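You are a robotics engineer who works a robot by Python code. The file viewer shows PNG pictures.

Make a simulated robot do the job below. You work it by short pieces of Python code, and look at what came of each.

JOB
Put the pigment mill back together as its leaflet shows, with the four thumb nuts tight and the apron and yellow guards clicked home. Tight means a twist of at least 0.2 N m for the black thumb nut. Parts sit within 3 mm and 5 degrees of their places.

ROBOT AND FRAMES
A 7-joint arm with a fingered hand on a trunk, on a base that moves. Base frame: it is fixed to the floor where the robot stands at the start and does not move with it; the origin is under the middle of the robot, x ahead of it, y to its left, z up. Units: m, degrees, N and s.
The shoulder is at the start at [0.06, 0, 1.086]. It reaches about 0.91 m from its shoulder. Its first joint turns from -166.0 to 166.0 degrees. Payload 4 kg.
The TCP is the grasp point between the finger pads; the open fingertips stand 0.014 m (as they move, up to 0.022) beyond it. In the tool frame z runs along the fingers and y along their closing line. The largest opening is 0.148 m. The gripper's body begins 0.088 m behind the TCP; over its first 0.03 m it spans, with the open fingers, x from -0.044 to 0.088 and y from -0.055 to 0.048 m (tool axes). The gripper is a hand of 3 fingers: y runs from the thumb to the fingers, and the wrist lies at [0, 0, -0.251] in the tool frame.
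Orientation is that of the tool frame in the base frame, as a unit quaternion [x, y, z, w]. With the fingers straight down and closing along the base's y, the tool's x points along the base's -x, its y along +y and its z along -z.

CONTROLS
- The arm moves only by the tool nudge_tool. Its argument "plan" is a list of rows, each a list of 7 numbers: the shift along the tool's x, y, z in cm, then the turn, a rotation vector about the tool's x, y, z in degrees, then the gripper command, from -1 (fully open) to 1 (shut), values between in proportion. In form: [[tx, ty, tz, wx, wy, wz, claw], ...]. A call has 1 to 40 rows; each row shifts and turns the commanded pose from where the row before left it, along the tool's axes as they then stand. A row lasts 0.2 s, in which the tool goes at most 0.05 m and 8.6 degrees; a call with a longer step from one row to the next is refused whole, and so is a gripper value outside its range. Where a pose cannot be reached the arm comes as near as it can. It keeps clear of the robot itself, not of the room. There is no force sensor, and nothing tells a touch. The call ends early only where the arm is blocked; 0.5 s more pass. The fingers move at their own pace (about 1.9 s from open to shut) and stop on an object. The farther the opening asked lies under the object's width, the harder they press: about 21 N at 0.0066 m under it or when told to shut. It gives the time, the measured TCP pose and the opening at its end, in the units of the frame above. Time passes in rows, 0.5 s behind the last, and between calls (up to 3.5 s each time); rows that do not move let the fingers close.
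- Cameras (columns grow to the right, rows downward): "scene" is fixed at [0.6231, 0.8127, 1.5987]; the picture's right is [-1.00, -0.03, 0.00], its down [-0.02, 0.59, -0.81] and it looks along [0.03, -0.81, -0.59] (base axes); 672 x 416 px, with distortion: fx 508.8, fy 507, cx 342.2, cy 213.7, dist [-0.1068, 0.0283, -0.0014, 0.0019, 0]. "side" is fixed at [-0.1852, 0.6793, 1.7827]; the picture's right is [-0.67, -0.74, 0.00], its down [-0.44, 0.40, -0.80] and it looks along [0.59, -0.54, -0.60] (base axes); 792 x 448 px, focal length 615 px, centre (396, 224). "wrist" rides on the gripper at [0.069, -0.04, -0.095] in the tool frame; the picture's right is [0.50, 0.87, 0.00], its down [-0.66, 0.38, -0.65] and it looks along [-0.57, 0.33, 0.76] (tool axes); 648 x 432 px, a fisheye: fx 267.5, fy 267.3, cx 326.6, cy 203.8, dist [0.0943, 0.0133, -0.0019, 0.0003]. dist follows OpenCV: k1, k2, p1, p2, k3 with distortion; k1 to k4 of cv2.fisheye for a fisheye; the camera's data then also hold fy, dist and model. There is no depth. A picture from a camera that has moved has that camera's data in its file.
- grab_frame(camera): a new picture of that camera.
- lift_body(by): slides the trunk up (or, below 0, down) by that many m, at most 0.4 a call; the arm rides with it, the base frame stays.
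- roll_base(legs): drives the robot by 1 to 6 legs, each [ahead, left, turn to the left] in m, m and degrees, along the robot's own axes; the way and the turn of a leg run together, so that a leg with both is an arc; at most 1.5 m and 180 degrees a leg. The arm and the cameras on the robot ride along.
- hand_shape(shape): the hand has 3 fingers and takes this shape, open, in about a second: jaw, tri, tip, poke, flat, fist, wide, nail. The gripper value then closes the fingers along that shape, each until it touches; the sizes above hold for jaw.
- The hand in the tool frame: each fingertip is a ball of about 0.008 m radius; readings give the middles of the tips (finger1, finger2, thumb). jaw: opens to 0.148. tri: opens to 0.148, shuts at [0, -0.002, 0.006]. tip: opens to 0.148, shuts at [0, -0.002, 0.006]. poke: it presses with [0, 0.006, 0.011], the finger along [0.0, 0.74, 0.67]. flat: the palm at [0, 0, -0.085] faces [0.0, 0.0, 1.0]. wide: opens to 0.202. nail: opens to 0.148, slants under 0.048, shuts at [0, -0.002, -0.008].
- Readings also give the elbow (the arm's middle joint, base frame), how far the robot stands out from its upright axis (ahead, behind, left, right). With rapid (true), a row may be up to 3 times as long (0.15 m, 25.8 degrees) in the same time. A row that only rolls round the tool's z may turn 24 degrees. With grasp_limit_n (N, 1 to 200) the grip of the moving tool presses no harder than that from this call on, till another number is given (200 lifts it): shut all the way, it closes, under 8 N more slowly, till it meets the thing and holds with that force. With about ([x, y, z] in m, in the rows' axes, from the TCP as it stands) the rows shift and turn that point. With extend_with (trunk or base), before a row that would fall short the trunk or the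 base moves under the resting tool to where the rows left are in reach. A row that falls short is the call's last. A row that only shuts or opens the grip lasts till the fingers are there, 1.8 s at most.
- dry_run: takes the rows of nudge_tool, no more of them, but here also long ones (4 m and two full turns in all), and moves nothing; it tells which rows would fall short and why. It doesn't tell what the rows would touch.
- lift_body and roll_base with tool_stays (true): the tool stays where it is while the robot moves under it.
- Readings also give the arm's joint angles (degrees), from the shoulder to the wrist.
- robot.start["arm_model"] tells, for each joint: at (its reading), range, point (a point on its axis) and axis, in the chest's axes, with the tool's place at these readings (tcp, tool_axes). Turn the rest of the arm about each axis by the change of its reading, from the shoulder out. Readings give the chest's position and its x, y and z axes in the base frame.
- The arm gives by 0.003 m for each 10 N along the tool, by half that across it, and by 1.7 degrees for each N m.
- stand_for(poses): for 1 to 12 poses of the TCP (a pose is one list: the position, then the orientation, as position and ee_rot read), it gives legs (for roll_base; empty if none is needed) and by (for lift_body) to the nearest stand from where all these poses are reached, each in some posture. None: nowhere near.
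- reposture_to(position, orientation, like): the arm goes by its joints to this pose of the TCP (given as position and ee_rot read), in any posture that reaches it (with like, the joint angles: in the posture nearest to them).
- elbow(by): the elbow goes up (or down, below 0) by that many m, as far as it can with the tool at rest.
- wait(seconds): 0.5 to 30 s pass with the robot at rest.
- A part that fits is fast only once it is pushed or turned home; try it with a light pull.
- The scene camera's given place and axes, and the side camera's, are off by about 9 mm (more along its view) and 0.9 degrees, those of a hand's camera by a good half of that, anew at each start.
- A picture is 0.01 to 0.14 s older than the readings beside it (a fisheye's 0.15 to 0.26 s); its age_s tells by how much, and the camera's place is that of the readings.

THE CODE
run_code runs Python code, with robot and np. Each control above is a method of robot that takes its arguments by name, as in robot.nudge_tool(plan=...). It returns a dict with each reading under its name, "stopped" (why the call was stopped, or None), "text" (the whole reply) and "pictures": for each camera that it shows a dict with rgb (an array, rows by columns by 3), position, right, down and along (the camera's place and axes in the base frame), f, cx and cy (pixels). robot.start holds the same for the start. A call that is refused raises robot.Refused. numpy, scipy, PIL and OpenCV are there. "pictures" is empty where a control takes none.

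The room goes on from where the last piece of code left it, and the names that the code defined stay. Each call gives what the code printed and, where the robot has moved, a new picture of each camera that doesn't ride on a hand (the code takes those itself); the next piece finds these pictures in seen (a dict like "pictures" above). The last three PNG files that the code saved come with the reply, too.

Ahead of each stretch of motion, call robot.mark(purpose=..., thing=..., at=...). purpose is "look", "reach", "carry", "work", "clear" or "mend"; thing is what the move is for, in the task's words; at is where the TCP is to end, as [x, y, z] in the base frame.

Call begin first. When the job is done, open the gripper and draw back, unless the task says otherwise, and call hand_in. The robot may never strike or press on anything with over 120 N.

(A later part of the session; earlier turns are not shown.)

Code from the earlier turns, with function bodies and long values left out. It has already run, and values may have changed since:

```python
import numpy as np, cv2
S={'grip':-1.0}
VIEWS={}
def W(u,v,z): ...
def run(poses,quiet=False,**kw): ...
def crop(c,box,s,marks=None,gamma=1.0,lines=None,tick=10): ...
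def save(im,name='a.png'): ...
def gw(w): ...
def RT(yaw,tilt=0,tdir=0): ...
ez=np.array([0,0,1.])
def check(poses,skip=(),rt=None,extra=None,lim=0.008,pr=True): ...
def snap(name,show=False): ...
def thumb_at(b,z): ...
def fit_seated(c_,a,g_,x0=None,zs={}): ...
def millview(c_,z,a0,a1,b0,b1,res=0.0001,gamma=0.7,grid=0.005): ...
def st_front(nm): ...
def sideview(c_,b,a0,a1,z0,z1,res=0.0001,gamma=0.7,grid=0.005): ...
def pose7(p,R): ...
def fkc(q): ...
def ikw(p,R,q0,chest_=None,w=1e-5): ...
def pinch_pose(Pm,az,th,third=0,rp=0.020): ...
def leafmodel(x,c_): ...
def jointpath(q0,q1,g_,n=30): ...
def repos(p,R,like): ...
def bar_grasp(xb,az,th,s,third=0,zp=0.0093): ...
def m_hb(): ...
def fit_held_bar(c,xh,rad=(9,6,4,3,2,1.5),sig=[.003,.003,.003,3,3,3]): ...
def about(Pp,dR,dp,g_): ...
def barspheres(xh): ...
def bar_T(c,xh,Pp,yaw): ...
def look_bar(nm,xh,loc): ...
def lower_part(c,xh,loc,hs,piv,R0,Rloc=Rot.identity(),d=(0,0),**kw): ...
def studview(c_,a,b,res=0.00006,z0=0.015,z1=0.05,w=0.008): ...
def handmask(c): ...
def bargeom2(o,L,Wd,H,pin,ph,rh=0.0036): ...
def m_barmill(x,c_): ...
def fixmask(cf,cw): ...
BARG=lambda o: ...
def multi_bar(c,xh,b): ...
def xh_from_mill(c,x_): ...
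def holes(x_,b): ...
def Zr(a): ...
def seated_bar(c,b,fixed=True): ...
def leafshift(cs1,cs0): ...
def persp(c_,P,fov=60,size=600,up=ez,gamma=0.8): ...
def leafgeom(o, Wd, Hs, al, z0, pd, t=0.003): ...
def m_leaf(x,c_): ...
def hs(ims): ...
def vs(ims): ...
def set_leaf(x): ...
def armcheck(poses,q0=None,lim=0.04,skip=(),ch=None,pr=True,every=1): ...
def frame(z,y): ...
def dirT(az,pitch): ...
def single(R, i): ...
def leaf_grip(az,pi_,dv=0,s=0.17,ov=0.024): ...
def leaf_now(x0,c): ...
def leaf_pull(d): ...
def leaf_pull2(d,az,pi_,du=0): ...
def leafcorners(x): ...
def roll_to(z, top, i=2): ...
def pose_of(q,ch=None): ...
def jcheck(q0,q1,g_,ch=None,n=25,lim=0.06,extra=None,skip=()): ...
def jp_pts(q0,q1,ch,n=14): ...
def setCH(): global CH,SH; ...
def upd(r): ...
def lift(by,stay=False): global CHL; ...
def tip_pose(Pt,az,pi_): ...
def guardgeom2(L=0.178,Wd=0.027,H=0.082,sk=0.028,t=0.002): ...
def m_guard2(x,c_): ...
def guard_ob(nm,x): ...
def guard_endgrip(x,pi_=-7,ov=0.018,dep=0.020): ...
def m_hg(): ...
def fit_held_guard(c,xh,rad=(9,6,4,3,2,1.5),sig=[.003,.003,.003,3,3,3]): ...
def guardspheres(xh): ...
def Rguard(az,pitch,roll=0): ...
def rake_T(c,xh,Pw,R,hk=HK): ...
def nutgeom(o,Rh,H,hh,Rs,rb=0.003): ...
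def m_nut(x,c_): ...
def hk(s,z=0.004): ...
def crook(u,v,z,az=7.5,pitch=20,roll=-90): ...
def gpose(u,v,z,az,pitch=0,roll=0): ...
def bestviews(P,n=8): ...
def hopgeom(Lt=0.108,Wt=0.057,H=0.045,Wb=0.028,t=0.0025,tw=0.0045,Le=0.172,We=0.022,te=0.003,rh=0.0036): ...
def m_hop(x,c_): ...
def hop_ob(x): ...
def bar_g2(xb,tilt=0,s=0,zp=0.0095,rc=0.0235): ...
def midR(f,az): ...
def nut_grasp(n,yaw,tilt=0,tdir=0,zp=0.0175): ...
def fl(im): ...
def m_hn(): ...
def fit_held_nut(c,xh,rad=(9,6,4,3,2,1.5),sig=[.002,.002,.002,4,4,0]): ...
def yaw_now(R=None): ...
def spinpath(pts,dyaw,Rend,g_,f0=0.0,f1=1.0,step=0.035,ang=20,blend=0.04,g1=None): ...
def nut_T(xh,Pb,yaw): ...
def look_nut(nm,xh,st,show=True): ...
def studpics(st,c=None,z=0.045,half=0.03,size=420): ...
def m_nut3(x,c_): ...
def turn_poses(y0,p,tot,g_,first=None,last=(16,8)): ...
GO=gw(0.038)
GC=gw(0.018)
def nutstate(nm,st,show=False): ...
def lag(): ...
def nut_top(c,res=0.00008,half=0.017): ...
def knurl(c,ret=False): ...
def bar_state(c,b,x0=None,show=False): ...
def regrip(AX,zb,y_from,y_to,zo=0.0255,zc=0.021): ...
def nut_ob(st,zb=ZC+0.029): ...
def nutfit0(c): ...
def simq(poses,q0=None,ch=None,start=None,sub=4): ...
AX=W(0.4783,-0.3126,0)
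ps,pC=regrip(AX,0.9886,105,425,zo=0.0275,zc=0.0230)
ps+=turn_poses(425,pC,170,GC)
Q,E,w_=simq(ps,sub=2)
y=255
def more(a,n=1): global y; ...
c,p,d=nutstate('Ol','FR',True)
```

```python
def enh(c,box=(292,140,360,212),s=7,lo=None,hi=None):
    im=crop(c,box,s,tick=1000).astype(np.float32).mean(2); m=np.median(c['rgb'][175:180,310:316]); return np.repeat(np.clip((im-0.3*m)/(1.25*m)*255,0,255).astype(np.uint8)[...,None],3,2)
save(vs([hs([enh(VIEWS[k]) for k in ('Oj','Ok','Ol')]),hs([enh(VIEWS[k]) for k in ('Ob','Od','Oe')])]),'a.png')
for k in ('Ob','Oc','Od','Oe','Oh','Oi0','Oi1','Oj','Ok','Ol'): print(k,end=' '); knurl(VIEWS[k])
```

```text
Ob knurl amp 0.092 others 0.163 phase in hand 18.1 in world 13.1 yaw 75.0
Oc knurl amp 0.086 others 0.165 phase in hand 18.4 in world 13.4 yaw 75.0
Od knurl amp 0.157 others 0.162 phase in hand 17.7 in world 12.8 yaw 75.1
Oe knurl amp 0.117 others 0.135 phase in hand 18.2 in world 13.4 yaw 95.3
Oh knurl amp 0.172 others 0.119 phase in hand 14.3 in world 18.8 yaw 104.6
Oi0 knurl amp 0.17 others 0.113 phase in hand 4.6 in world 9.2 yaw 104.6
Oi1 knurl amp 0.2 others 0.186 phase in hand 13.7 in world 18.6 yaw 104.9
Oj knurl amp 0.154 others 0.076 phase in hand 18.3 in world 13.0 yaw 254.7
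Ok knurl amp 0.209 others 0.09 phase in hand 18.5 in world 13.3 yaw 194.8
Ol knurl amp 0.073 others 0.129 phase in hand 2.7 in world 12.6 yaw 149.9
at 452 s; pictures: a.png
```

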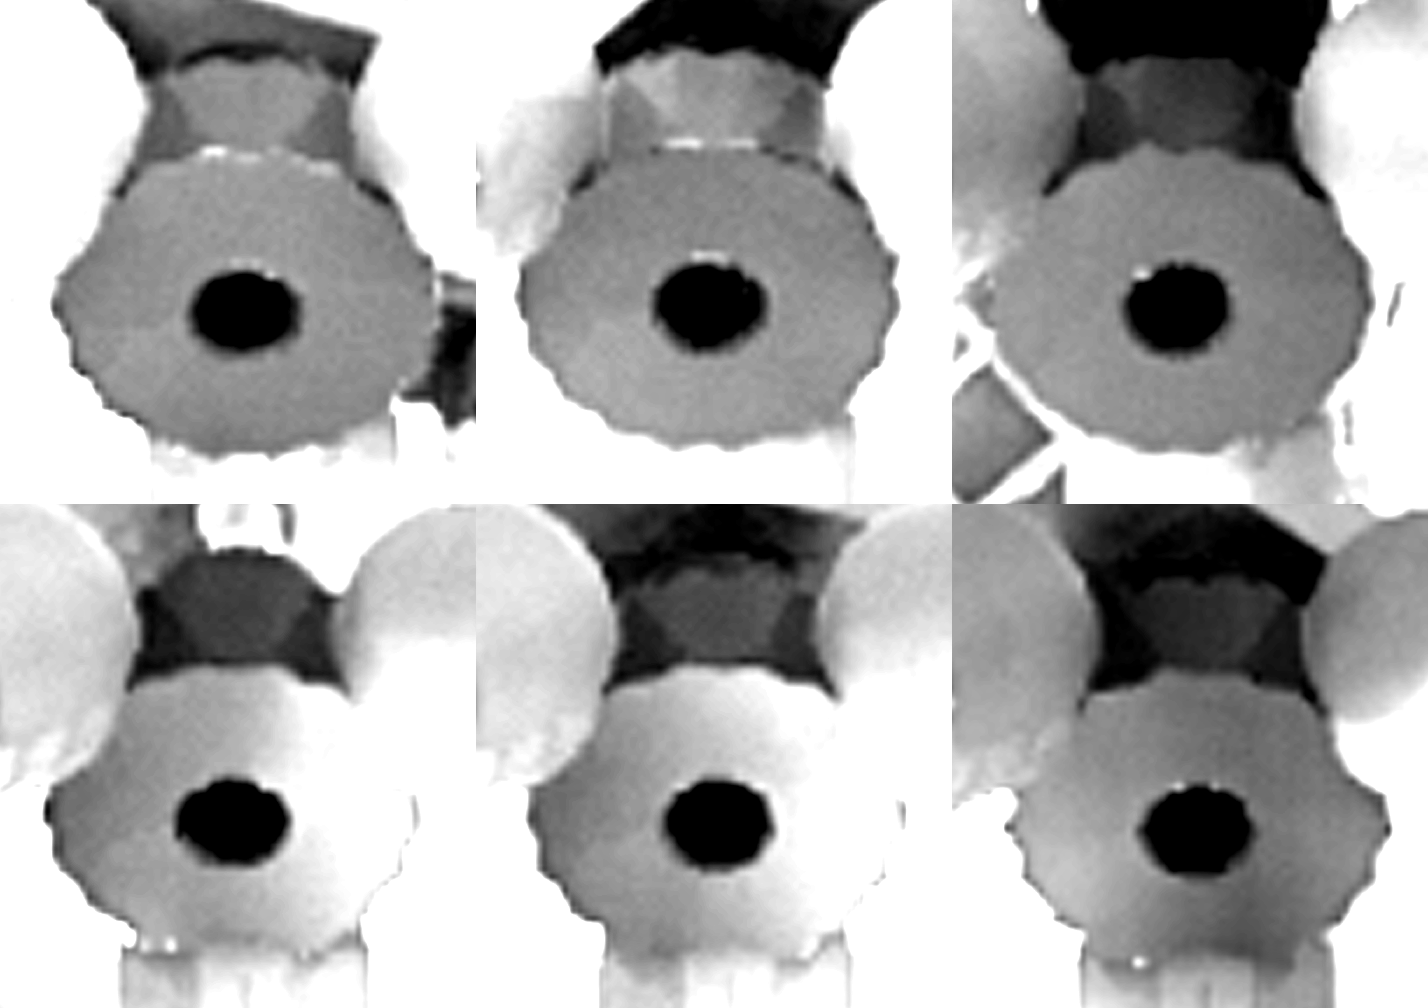

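```python
p0=S['cp'].copy()
ps=[(p0,RT(y),1.0)]+[(p0,RT(y-a),1.0) for a in (2,4,6,7.5,8.5,9.3,10)]; y-=10
run(ps,grasp_limit_n=200); print(S['r']['joint angles'])
c,p,d=nutstate('Om','FR',True); lag(); knurl(c)
save([enh(VIEWS['Ol']),enh(c)],'b.png')
```

```text
t 453.5 stop None p [ 0.5451 -0.1738  1.0107] err mm [ 0.4 -1.3 -0.9] deg [ 0.09 -0.14 -0.09] w 0.0241 q [17.5, 4.8, 8.3, 134.3, -0.8, 40.7, 121.5] trunk [-0.584, 0.006]
[17.5, 4.8, 8.3, 134.3, -0.8, 40.7, 121.5]
mill [-0.1235 -0.8751] -0.5620673936402305 0.40581330504620783 [-0.1205  0.0123] (297, 0.2802359178765694)
nut vs stud tip [  1.     0.1  -10.69] world [ 0.4793 -0.3125  0.9901] held [-0.2 -1.7  1.9] tip z 1005.2 tips [[13.7, 7.1, 4.3], [-14.8, 7.7, 5.1], [-0.1, -18.2, 4.8]] defl [ 0.4 -1.3 -1.6] twist [ 0.21  0.04 -0.03]
lag [ 0.6 -3.   2.2] centre [-0.7 -1.4]
knurl amp 0.137 others 0.119 phase in hand 18.6 in world 18.6 yaw 140.0
at 453 s; pictures: scene, side, a.png, b.png
```

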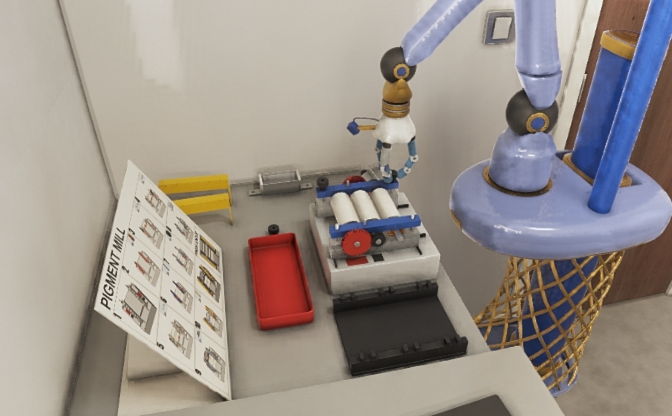

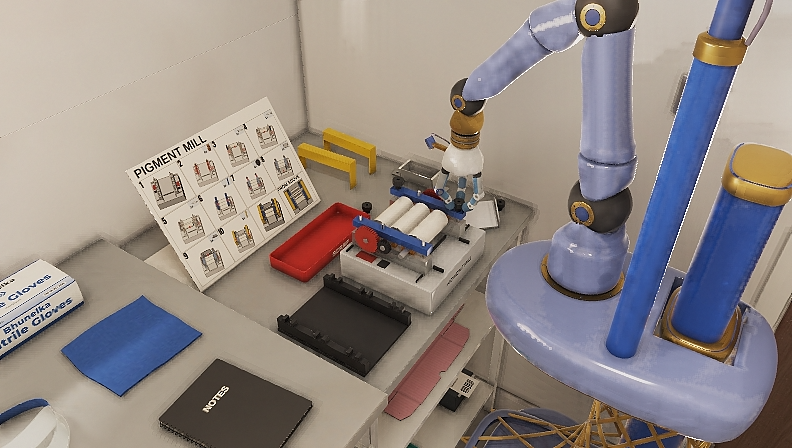

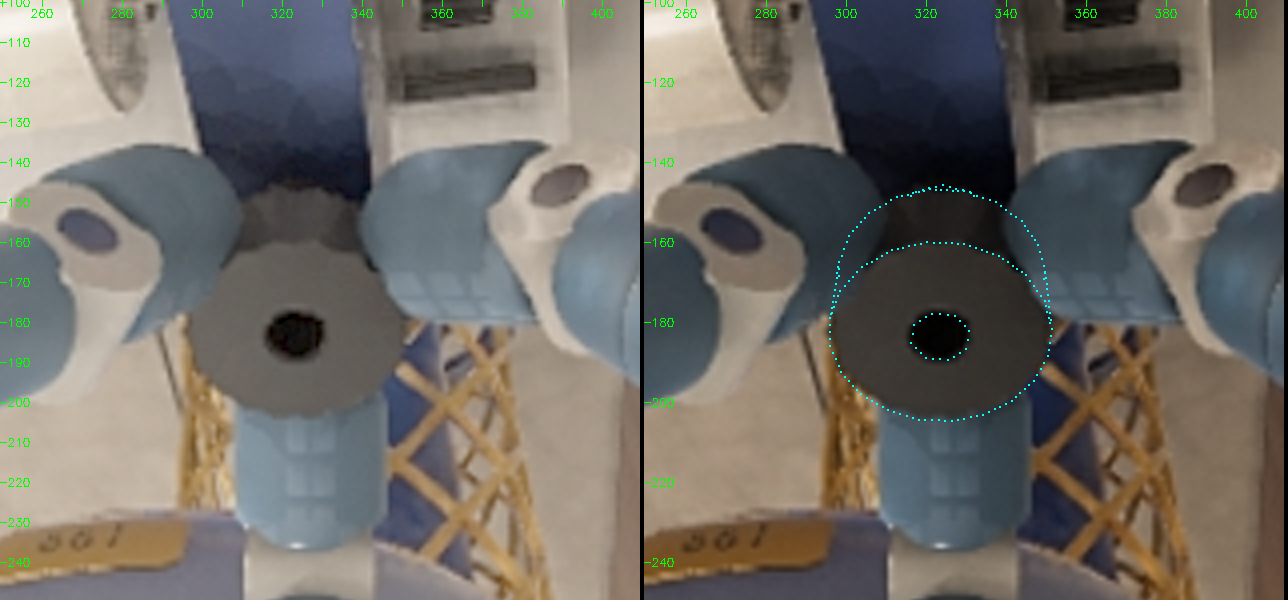

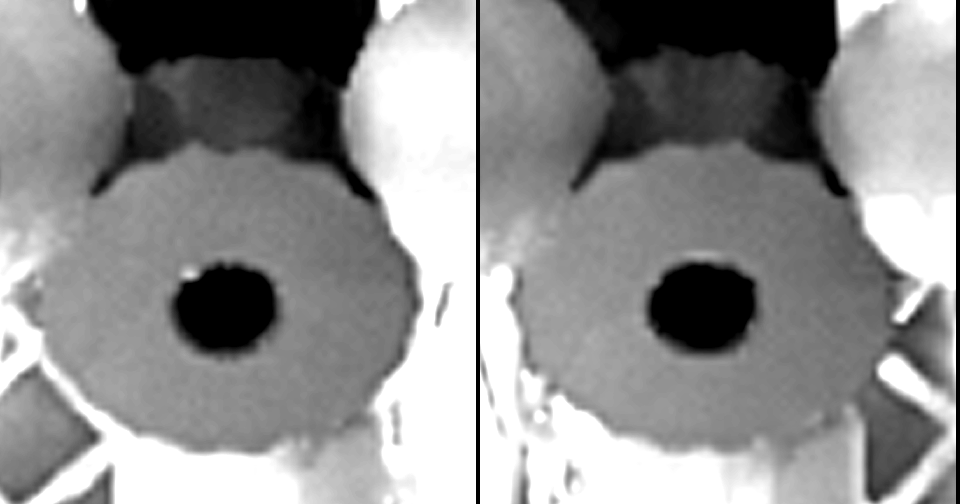

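```python
ps,pC=regrip(AX,0.9885,y,425,zo=0.0275,zc=0.0225); ps[-1]=(ps[-1][0],ps[-1][1],1.0); ps+=turn_poses(425,pC,70,1.0,first=[8,16],last=(12,6))
Q,E,w_=simq(ps,sub=2); assert E[:,1].min()>-0.40 and w_<0.0003
assert run(ps); y=355
c,p,d=nutstate('On','FR',True); lag(); knurl(c); x_=bar_state(c,-0.075)
```

```text
t 458.5 stop None p [ 0.5436 -0.1725  1.0098] err mm [-1.1 -0.  -1.2] deg [ 0.24 -0.09 -0.05] w 0.0184 q [31.3, 5.2, 22.8, 134.5, -2.8, 40.6, -91.1] trunk [-0.584, 0.006]
mill [ 0.133  -0.5893] -0.3424135652777922 0.606391177576059 [ 0.0406 -0.2899] (288, 0.2764218393741939)
nut vs stud tip [  0.08   0.82 -11.05] world [ 0.4787 -0.3119  0.9893] held [-1.4  0.3  1.7] tip z 1003.7 tips [[15.4, 3.1, 5.4], [-10.1, 16.1, 5.0], [0.4, -16.4, 5.6]] defl [-1.2  0.2 -2. ] twist [-0.2  -0.14  0.11]
lag [-22.5 -31.5   7.3] centre [-1.8  0.8]
knurl amp 0.048 others 0.104 phase in hand 4.0 in world 18.9 yaw 354.9
mill [ 0.3335 -2.4326] -0.045943027582910134 -0.7270974480790297 [ 0.0256 -0.199 ] (267, 0.18669053128509416)
mill [-1.1792 -0.0345] 0.05563155084320304 -0.07117097362514403 [ 0.0781 -0.0618] (269, 0.17490298186570824)
bar [-0.01  0.19 13.72] [-0.25  0.01  0.02] (331, 0.20784350189212863) front/rear height [np.float64(13.74), np.float64(13.71)]
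at 458 s; pictures: scene, side, a.png
```

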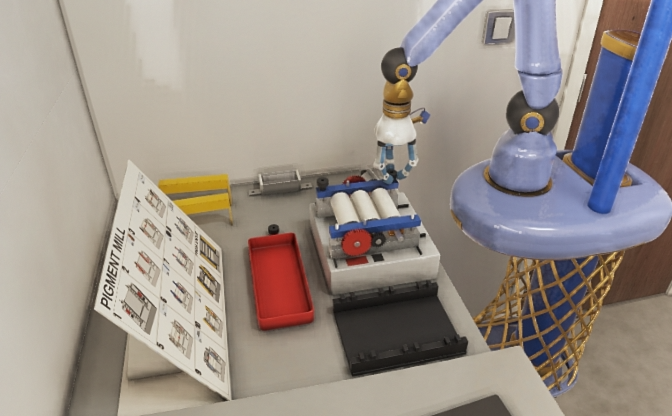

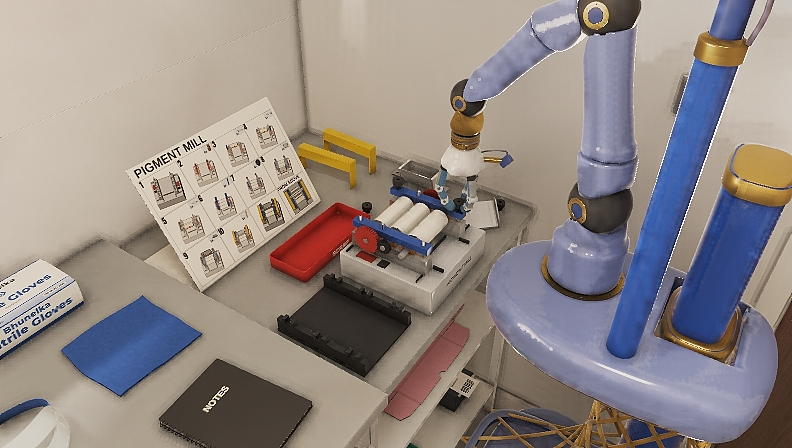

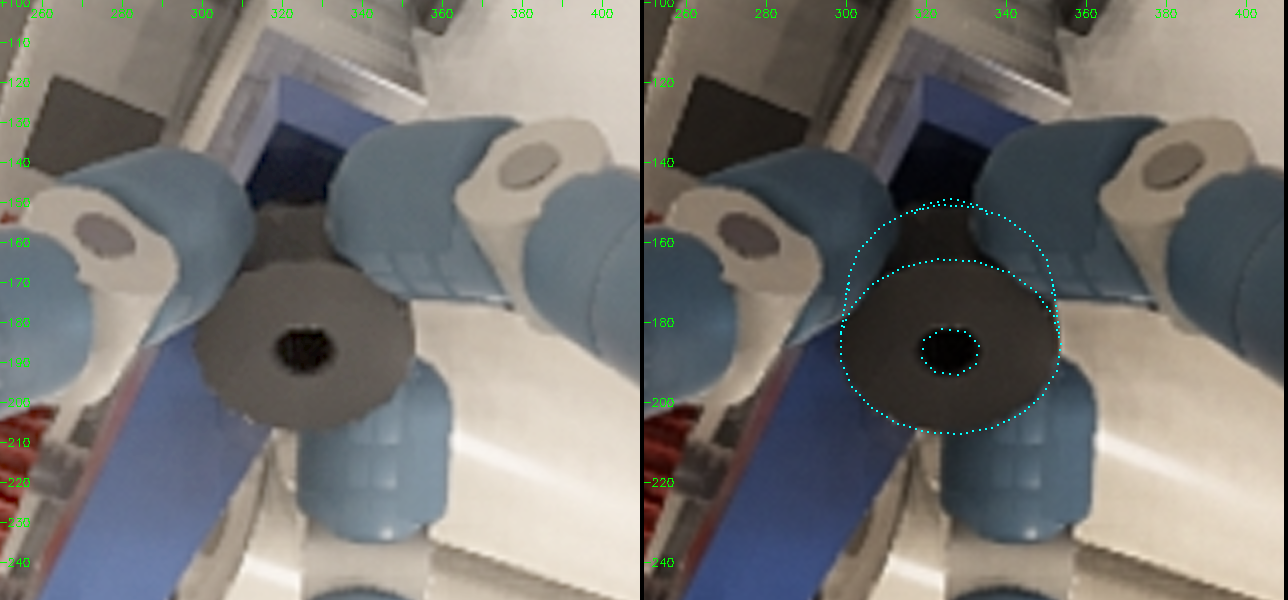

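```python
p0=S['cp'].copy()
ps=[(p0,RT(y-a),1.0) for a in (6,12,18,23,27,29,30)]; y-=30
run(ps); print(S['r']['joint angles'])
c,p,d=nutstate('Oo','FR',True); lag(); knurl(c)
```

```text
t 460.4 stop None p [ 0.5421 -0.1711  1.0089] err mm [-2.6  1.4 -2.1] deg [0.36 0.06 0.64] w 0.0186 q [28.8, 5.2, 20.2, 134.4, -2.3, 40.9, -62.5] trunk [-0.584, 0.006]
[28.8, 5.2, 20.2, 134.4, -2.3, 40.9, -62.5]
mill [-0.7488  1.0695] 0.16428005114528088 0.08230760594463202 [-0.1066 -0.247 ] (309, 0.26828429838734547)
nut vs stud tip [  0.25   0.1  -11.57] world [ 0.4787 -0.3116  0.9885] held [-2.1  0.6  2.5] tip z 1004.1 tips [[13.9, 4.6, 5.4], [-11.5, 16.3, 4.6], [0.5, -15.9, 4.6]] defl [-2.1  1.1 -2. ] twist [-0.24  0.18 -0.69]
lag [-18.3 -31.1  12. ] centre [-3.1  1.1]
knurl amp 0.109 others 0.107 phase in hand 3.9 in world 9.6 yaw 325.7
at 460 s; pictures: scene, side, a.png
```

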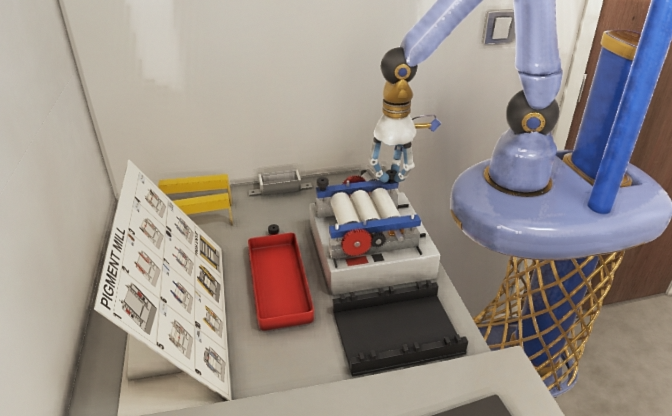

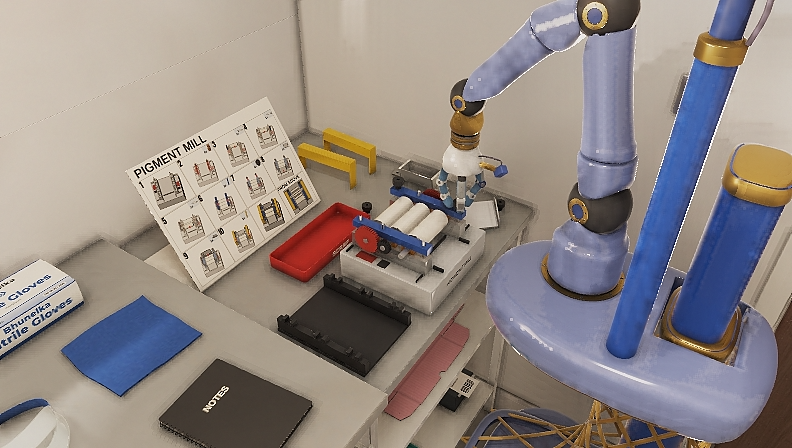

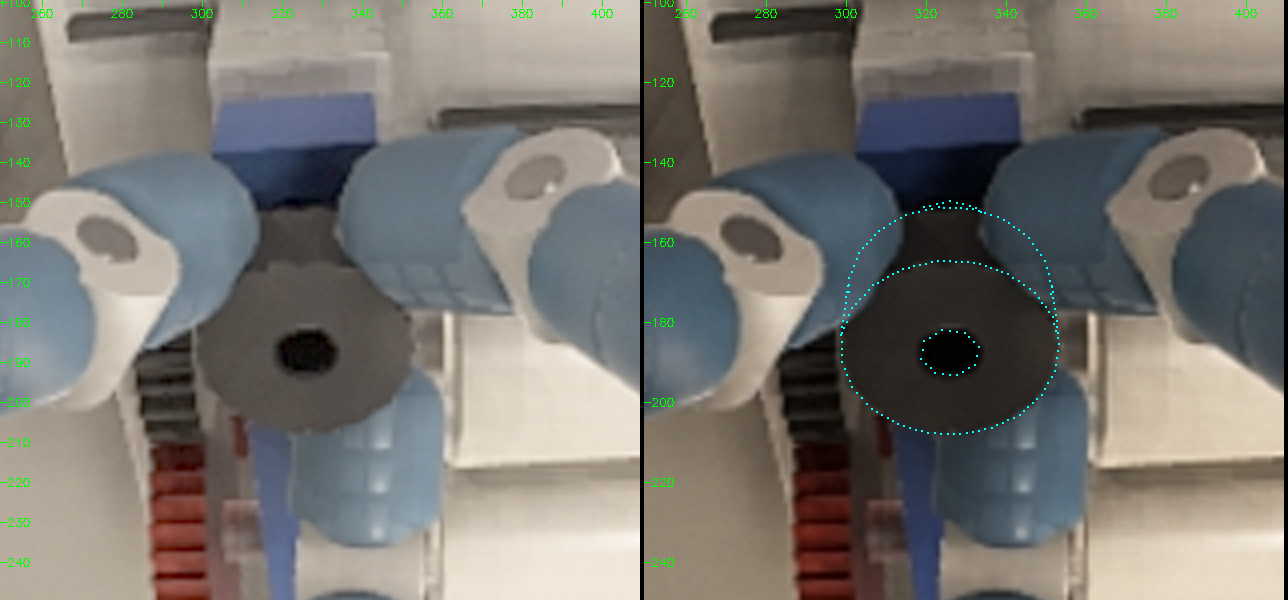

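```python
ps=[(p0,RT(y-a),1.0) for a in (3,6,8,9.3,10)]; y-=10
run(ps); print(S['r']['joint angles'])
c,p,d=nutstate('Op','FR',True); lag(); knurl(c); x_=bar_state(c,-0.075)
save([enh(VIEWS['On']),enh(VIEWS['Oo']),enh(c)],'b.png')
```

```text
t 461.9 stop None p [ 0.542  -0.1716  1.0091] err mm [-2.7  0.9 -1.9] deg [0.14 0.08 0.44] w 0.0186 q [27.8, 5.1, 19.3, 134.4, -2.4, 40.9, -52.0] trunk [-0.584, 0.006]
[27.8, 5.1, 19.3, 134.4, -2.4, 40.9, -52.0]
mill [-0.5525  0.8928] -0.059903717434742876 -0.10364089549882186 [-0.1076 -0.1573] (322, 0.27105243925044487)
nut vs stud tip [ -0.49  -0.24 -10.89] world [ 0.4779 -0.3118  0.9891] held [-1.5  1.1  2. ] tip z 1004.0 tips [[13.9, 4.6, 5.4], [-15.5, 10.5, 5.7], [-0.5, -15.5, 4.3]] defl [-2.5  0.4 -1.9] twist [-0.06  0.15 -0.41]
lag [-16.9  -5.7   5.7] centre [-2.1  0.9]
knurl amp 0.135 others 0.108 phase in hand 6.2 in world 1.6 yaw 315.4
mill [ 0.3599 -2.4768] -0.06177043576307273 -0.6347032551458311 [ 0.0245 -0.2097] (266, 0.17273495143702222)
mill [-1.2834  0.0382] 0.048668812690712104 0.07334250227172338 [ 0.051 -0.053] (269, 0.17853484355381788)
bar [-0.01  0.18 13.54] [-0.24 -0.07  0.01] (340, 0.21706166816554992) front/rear height [np.float64(13.44), np.float64(13.64)]
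at 462 s; pictures: scene, side, a.png, b.png
```

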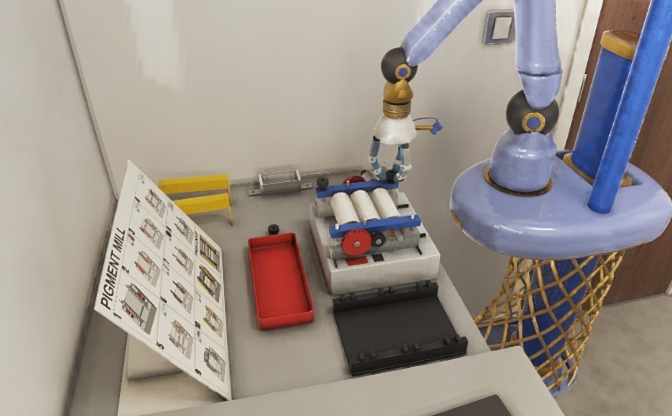

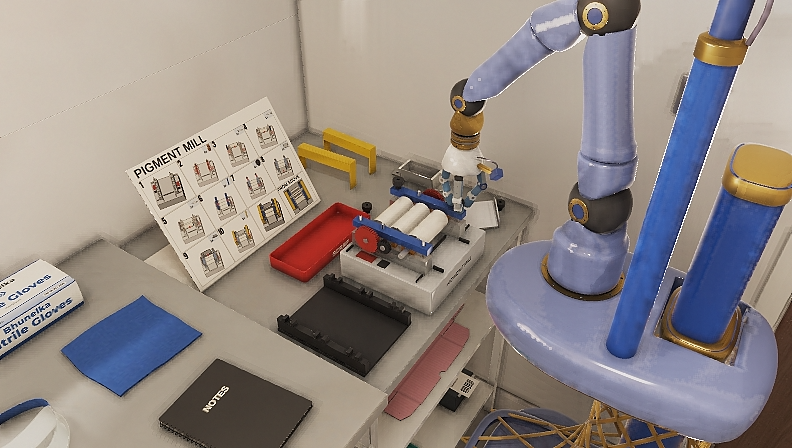

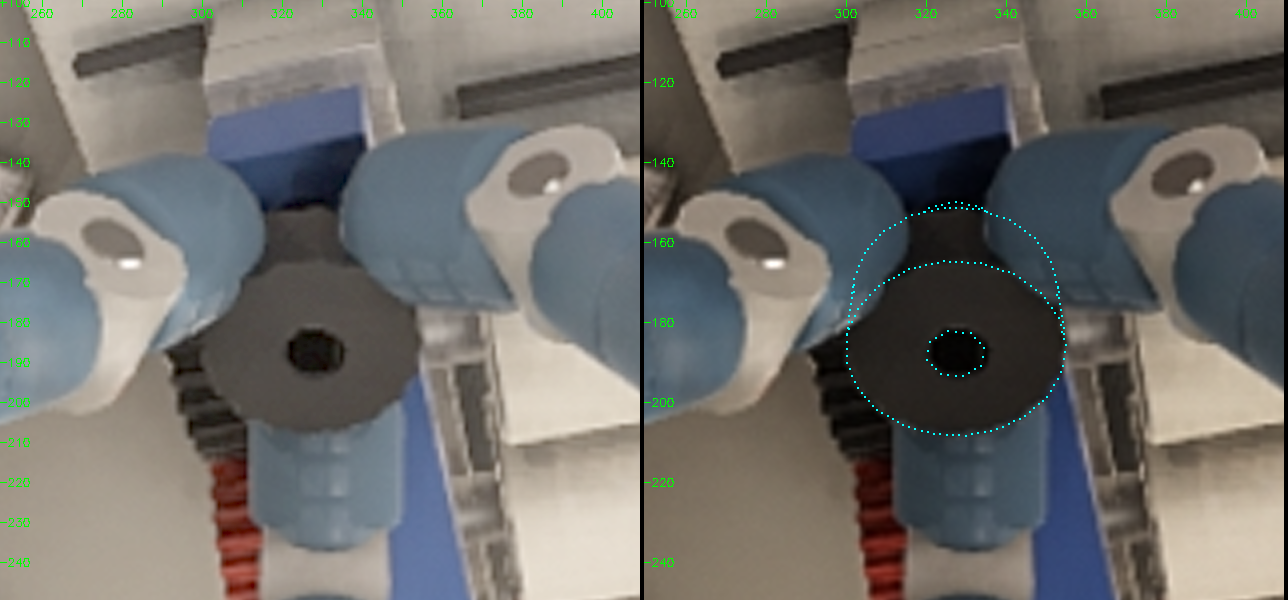

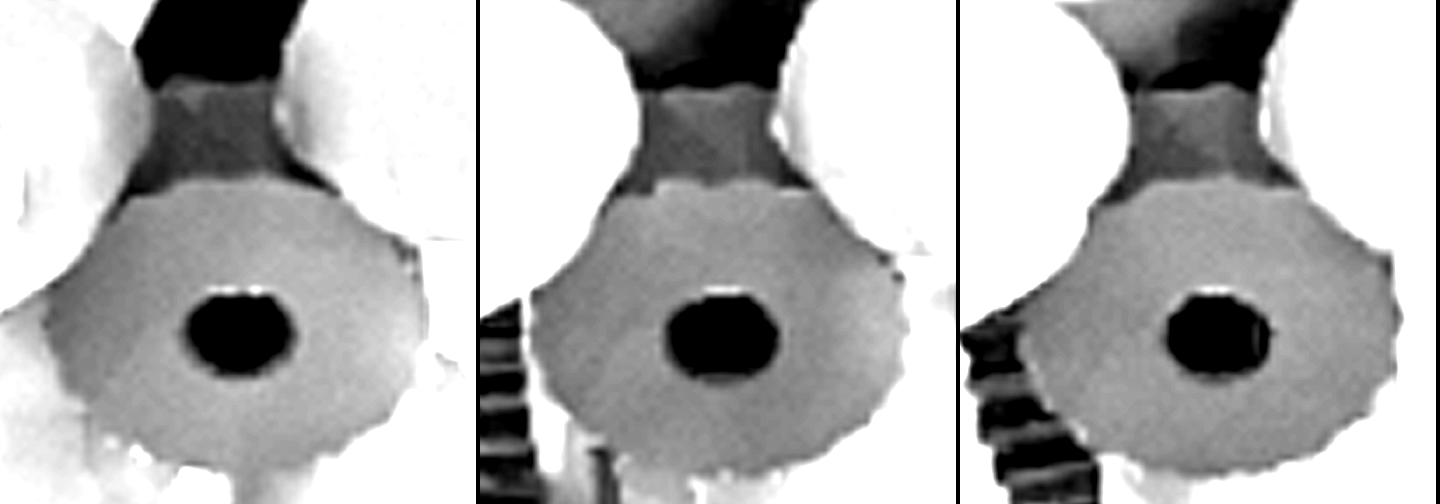

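```python
ps=[(p0,RT(y-a),1.0) for a in (6,12,18,23,27,29,30)]; y-=30
run(ps)
c,p,d=nutstate('Oq','FR',True); lag(); knurl(c)
```

```text
t 463.8 stop None p [ 0.5423 -0.1714  1.0089] err mm [-2.4  1.1 -2.1] deg [ 0.1  -0.06  0.99] w 0.0185 q [25.3, 5.0, 16.7, 134.5, -2.1, 40.6, -22.8] trunk [-0.584, 0.006]
mill [-1.9123  1.3772] -0.27932033869505 1.2842612247770584 [0.0111 0.0492] (266, 0.23429857538326926)
nut vs stud tip [  1.19  -0.45 -12.47] world [ 0.478  -0.3113  0.9891] held [-0.4  1.5  2.1] tip z 1004.0 tips [[16.4, 2.0, 5.1], [-14.7, 13.1, 6.1], [-0.5, -15.5, 4.3]] defl [-2.1  0.7 -1.9] twist [-0.13 -0.   -0.92]
lag [-30.   -9.2   2. ] centre [-1.1  2. ]
knurl amp 0.146 others 0.134 phase in hand 19.4 in world 5.3 yaw 285.9
at 464 s; pictures: scene, side, a.png
```

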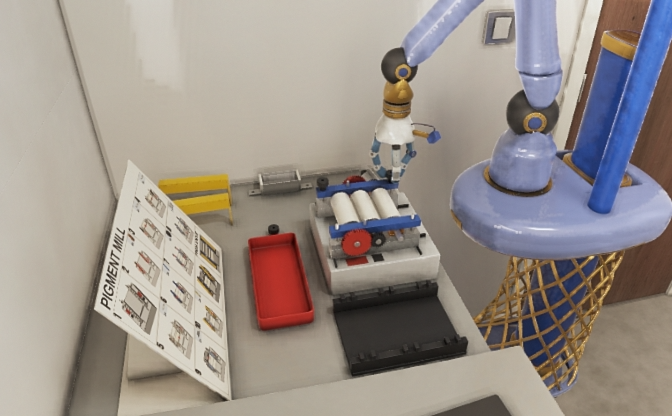

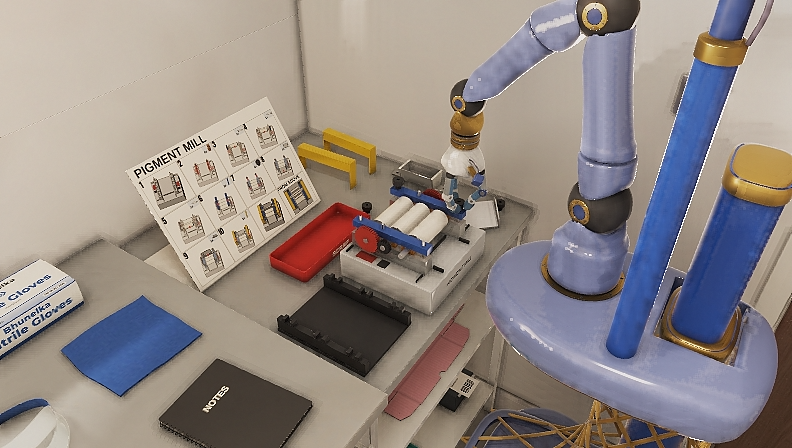

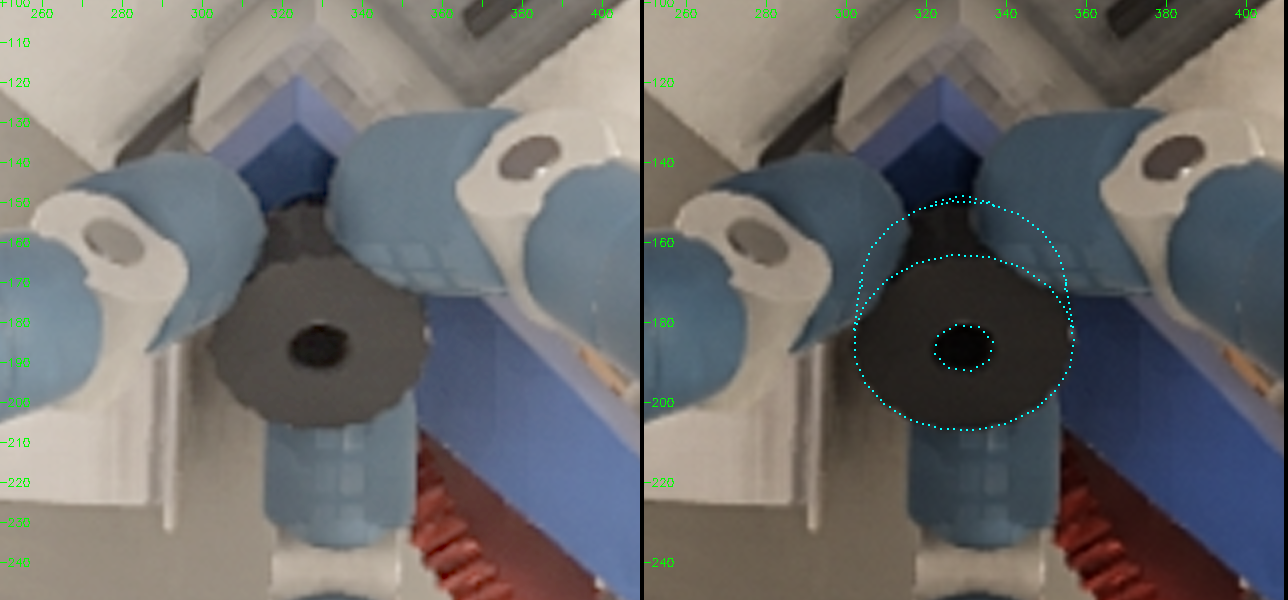

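```python
nut_ob('FR')
AXR=W(0.6388,-0.3147,0); zb=0.9888
p0=S['cp'].copy(); pO=np.r_[AXR[:2],zb+0.0275]; pC=np.r_[AXR[:2],zb+0.0225]
def leave_nut(go=GO):
    p0=S['cp'].copy(); return [(p0+0.001*ez,S['cR'],gw(0.026)),(p0+0.004*ez,S['cR'],go)]
robot.mark(purpose='reach',thing='first black thumb nut',at=[float(x) for x in pC])
run(leave_nut(),quiet=True)
ps=spinpath([p0+0.04*ez,pO+0.035*ez,pO],330-y,RT(330),GO,f0=0.15,f1=0.85,step=0.035,ang=8,blend=0.025)
check(ps,lim=0.02); Q,E,w_=simq(ps,sub=2); print(np.round(Q[-1]),E[:,1].min(),w_)
ps+=[((pO+pC)/2,RT(330),gw(0.026)),(pC,RT(330),1.0)]
assert run(ps)
robot.mark(purpose='work',thing='first black thumb nut (tighten it)',at=[float(x) for x in pC])
c=snap('Or'); knurl(c)
ps=turn_poses(330,pC,110,1.0,first=[8,16],last=(12,7,3)); y=220
assert run(ps)
c,p,d=nutstate('Os','RR',True); lag(); knurl(c); x_=bar_state(c,-0.075)
```

```text
clearance mm {'studFR': (16.9, 8), 'seatR0': (20.0, 8), 'barRs': (17.3, 8), 'NRR': (2.2, 8), 'NFR': (7.9, 0)}
[ 23.  28.  21. 100. -12.  54. -56.] -0.32511060420331683 8.2370588759233e-07
t 468.0 stop None p [ 0.6988 -0.1314  1.0129] err mm [-1.1 -0.1  1.6] deg [-0.14 -0.21 -0.08] w 0.0178 q [24.0, 28.7, 23.0, 100.8, -13.8, 53.1, -54.9] trunk [-0.584, 0.006]
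knurl amp 0.199 others 0.094 phase in hand 17.9 in world 7.8 yaw 329.9
t 470.0 stop None p [ 0.6969 -0.1318  1.01  ] err mm [-3.  -0.5 -1.3] deg [-0.   -0.    0.35] w 0.02 q [5.0, 27.1, -1.8, 100.9, 1.2, 52.0, 42.5] trunk [-0.584, 0.006]
mill [0.2696 1.3319] -0.031323035032147506 1.1618100347704732 [-0.0282 -0.0008] (264, 0.2330190393297179)
nut vs stud tip [ -0.55  -0.66 -12.05] world [ 0.6388 -0.3137  0.9893] held [2.3 0.3 2.9] tip z 1005.3 tips [[17.8, 5.8, 5.6], [-13.1, 8.6, 4.6], [-0.5, -17.1, 4.6]] defl [-1.9 -0.8 -1.1] twist [ 0.04  0.09 -0.33]
lag [-9.9 -0.4 -7.3] centre [ 1.7 -0.1]
knurl amp 0.209 others 0.078 phase in hand 16.2 in world 16.5 yaw 220.3
mill [ 0.3364 -2.4969] -0.06997315140151039 -0.715127512022038 [ 0.0226 -0.2066] (270, 0.17845169177944886)
mill [-1.0945 -0.0316] 0.07245964748540035 -0.17606475527708382 [ 0.0847 -0.0746] (271, 0.17968596470997522)
bar [ 0.05  0.17 13.78] [-0.26 -0.08 -0.02] (336, 0.19875974852128192) front/rear height [np.float64(13.67), np.float64(13.89)]
at 470 s; pictures: scene, side, a.png
```

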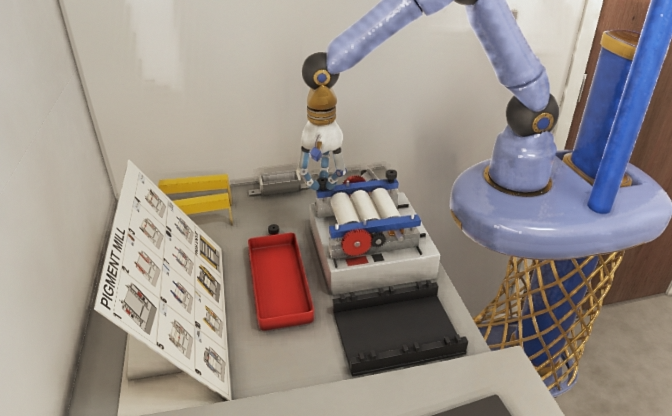

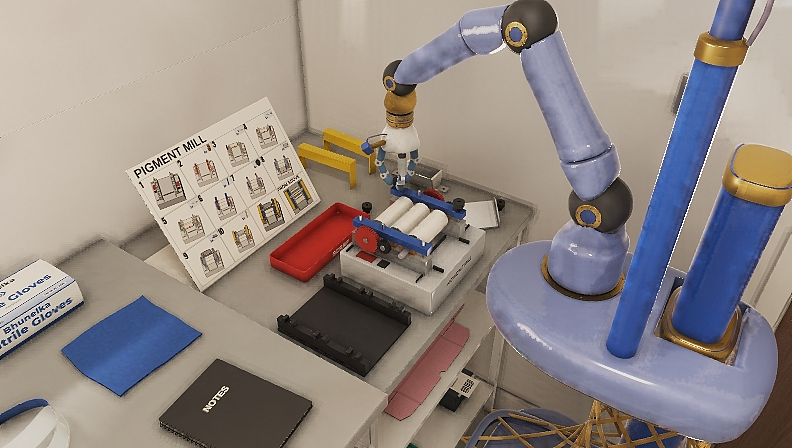

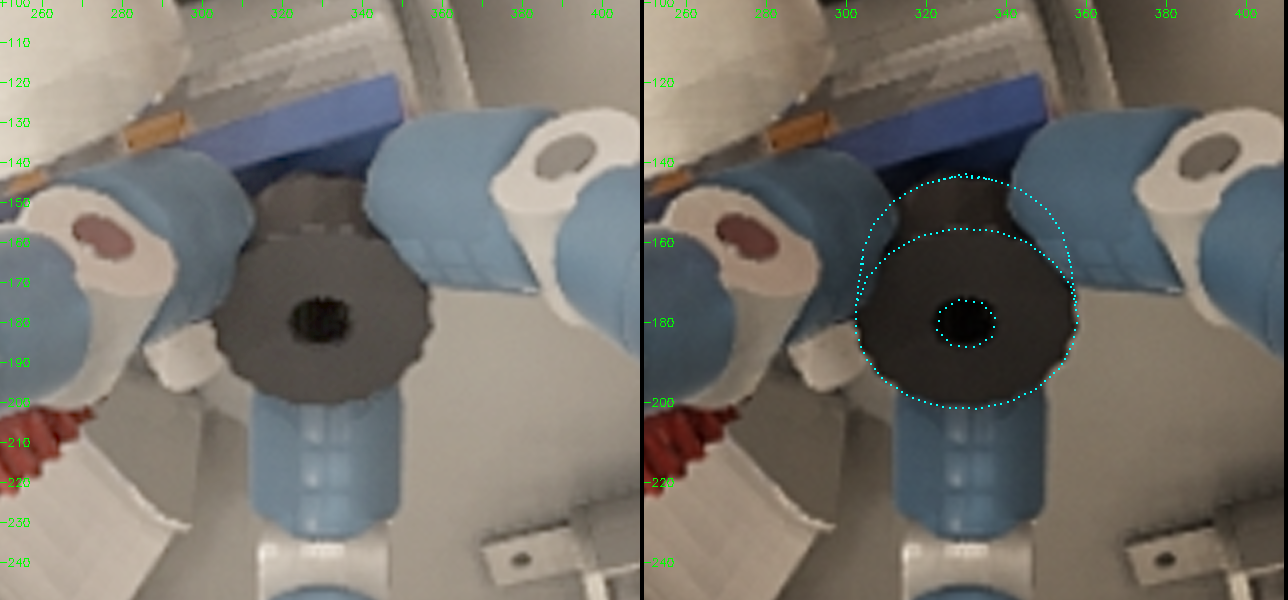

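```python
def twist(a):
    global y
    p0=S['cp'].copy(); k=int(np.ceil((a-7)/8)); A_=[(a-7)*(i+1)/k for i in range(k)]+[a-3,a-1,a]; ps=[(p0,RT(y-x),1.0) for x in A_]; y-=a; return run(ps)
twist(50)
c,p,d=nutstate('Ot','RR',True); lag(); knurl(c)
```

```text
t 472.3 stop None p [ 0.6983 -0.1293  1.0099] err mm [-1.6  2.  -1.4] deg [0.11 0.12 0.47] w 0.0195 q [-3.8, 27.6, -12.9, 100.9, 7.7, 52.4, 87.2] trunk [-0.584, 0.006]
mill [-0.5804  0.1539] 0.0707261124720745 -0.0899732240341093 [-0.0495  0.1268] (322, 0.19351015116108572)
nut vs stud tip [  0.08  -0.28 -11.13] world [ 0.6388 -0.3144  0.9889] held [2.1 1.2 3.3] tip z 1005.2 tips [[17.6, 7.3, 5.5], [-13.1, 8.6, 4.6], [-0.9, -16.2, 4.7]] defl [-2.4  1.2 -1.1] twist [ 0.1  -0.11 -0.55]
lag [-6.8  2.  -9.6] centre [1.9 0.6]
knurl amp 0.209 others 0.097 phase in hand 0.2 in world 10.8 yaw 170.5
at 472 s; pictures: scene, side, a.png
```

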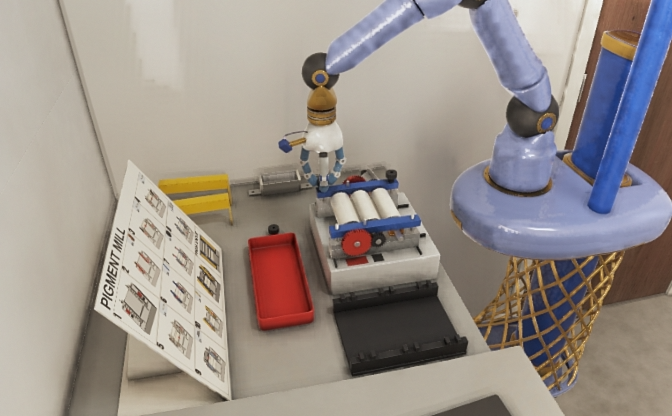

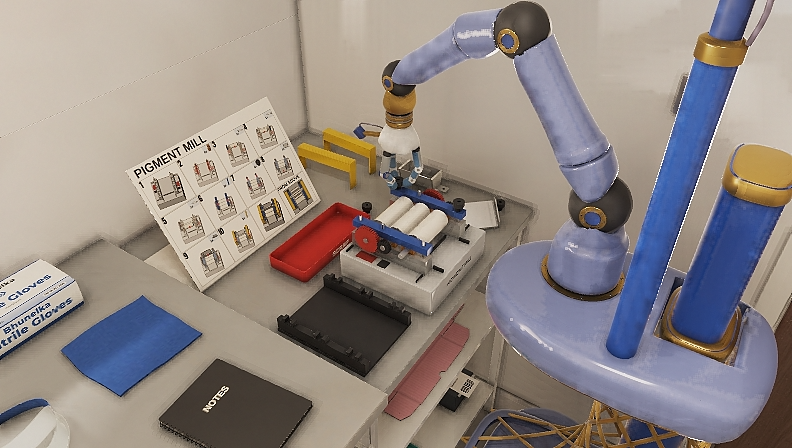

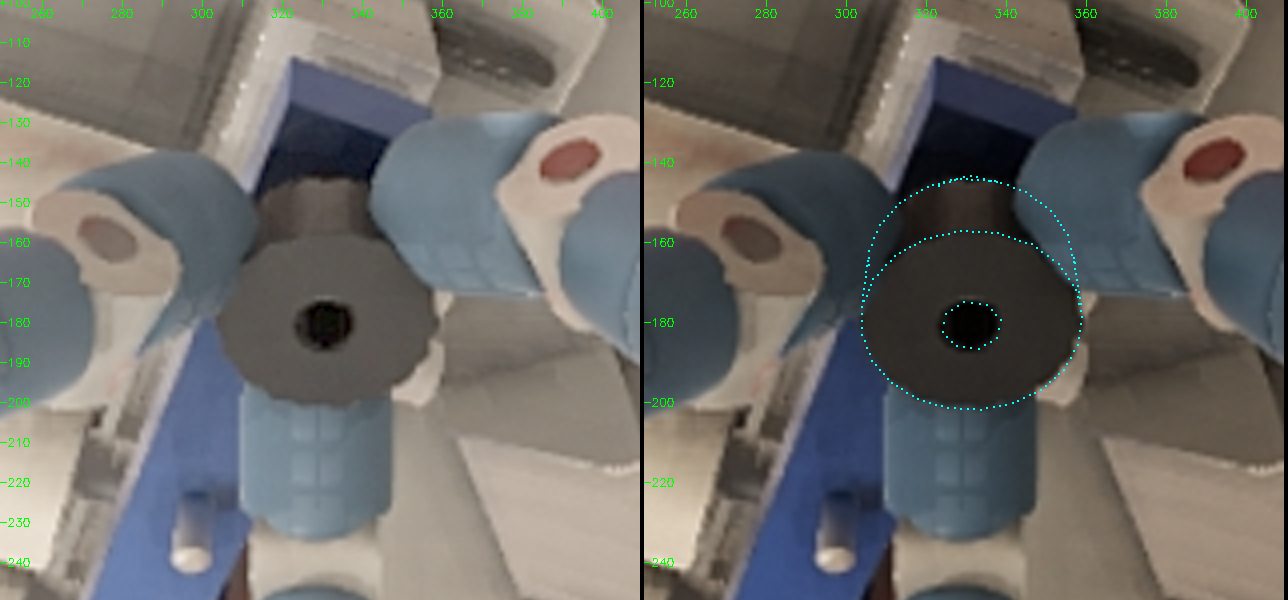

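```python
twist(40)
c,p,d=nutstate('Ou','RR',True); lag(); knurl(c); x_=bar_state(c,-0.075)
```

```text
t 474.4 stop None p [ 0.701  -0.1297  1.0086] err mm [ 1.1  1.6 -2.7] deg [-0.03 -0.11  0.43] w 0.0191 q [-10.7, 28.9, -22.0, 100.4, 13.1, 53.1, 122.9] trunk [-0.584, 0.006]
mill [0.364 0.171] -0.3103047792716418 -0.15541046546637524 [-0.3267 -0.0099] (347, 0.23664996278619235)
nut vs stud tip [  0.09  -0.03 -10.91] world [ 0.6391 -0.3144  0.9896] held [-0.1  1.1  2.4] tip z 1004.4 tips [[15.3, 2.9, 5.3], [-13.2, 13.0, 6.7], [-0.9, -16.2, 4.7]] defl [ 1.   1.2 -1.4] twist [ 0.01  0.07 -0.53]
lag [-22.7 -16.4   2.1] centre [-1.5  0.7]
knurl amp 0.118 others 0.116 phase in hand 9.9 in world 0.4 yaw 130.5
mill [ 0.3583 -2.4639] -0.05153281837714041 -0.6701921340484759 [ 0.02   -0.2057] (268, 0.1869896273431193)
mill [-1.1405 -0.0345] 0.04600328547834509 -0.10407882193803566 [ 0.0675 -0.0786] (273, 0.18113695318250905)
bar [-0.04  0.15 13.78] [-0.26 -0.15 -0.03] (330, 0.21580088117280202) front/rear height [np.float64(13.57), np.float64(13.99)]
at 474 s; pictures: scene, side, a.png
```

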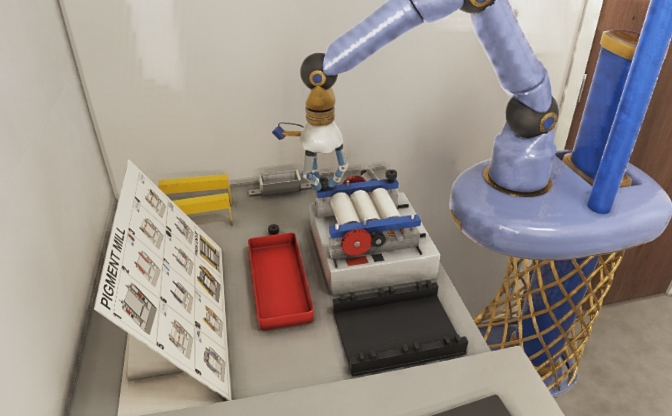

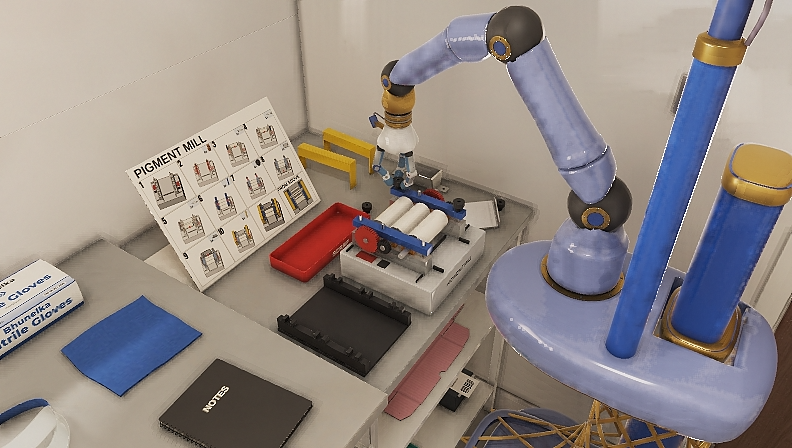

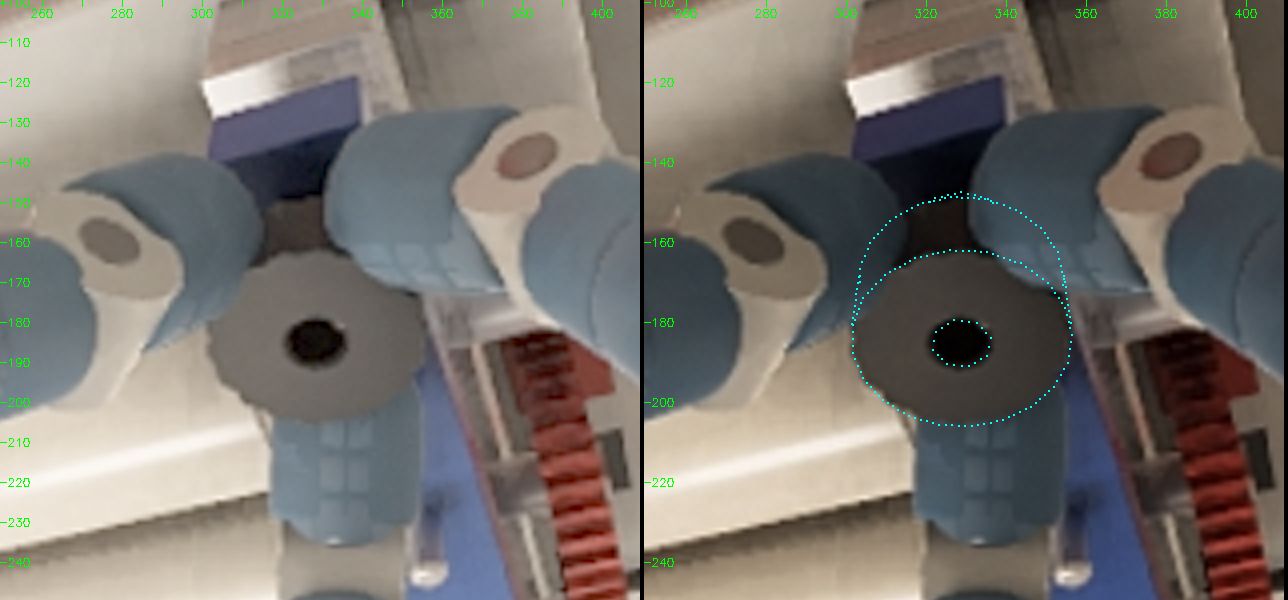

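```python
twist(28)
c,p,d=nutstate('Ov','RR',True); lag(); knurl(c)
```

```text
t 476.1 stop None p [ 0.7008 -0.1325  1.0098] err mm [ 0.9 -1.2 -1.5] deg [ 0.18 -0.37  0.55] w 0.0199 q [-14.0, 29.6, -26.8, 100.8, 16.3, 53.2, 148.1] trunk [-0.584, 0.006]
mill [-0.8288 -2.4885] -0.3936551493432401 0.25358901113917265 [0.009  0.1525] (241, 0.16023864250807743)
nut vs stud tip [ -0.29   2.18 -10.99] world [ 0.6376 -0.3152  0.9892] held [-1.2  1.3  2.9] tip z 1005.3 tips [[15.5, 0.0, 3.6], [-12.3, 13.4, 6.2], [-0.9, -16.2, 4.7]] defl [ 0.7 -1.2 -1.1] twist [ 0.32 -0.01 -0.51]
lag [-32.1 -19.3   1.4] centre [-1.3  0.6]
knurl amp 0.203 others 0.096 phase in hand 18.1 in world 0.6 yaw 102.5
at 476 s; pictures: scene, side, a.png
```

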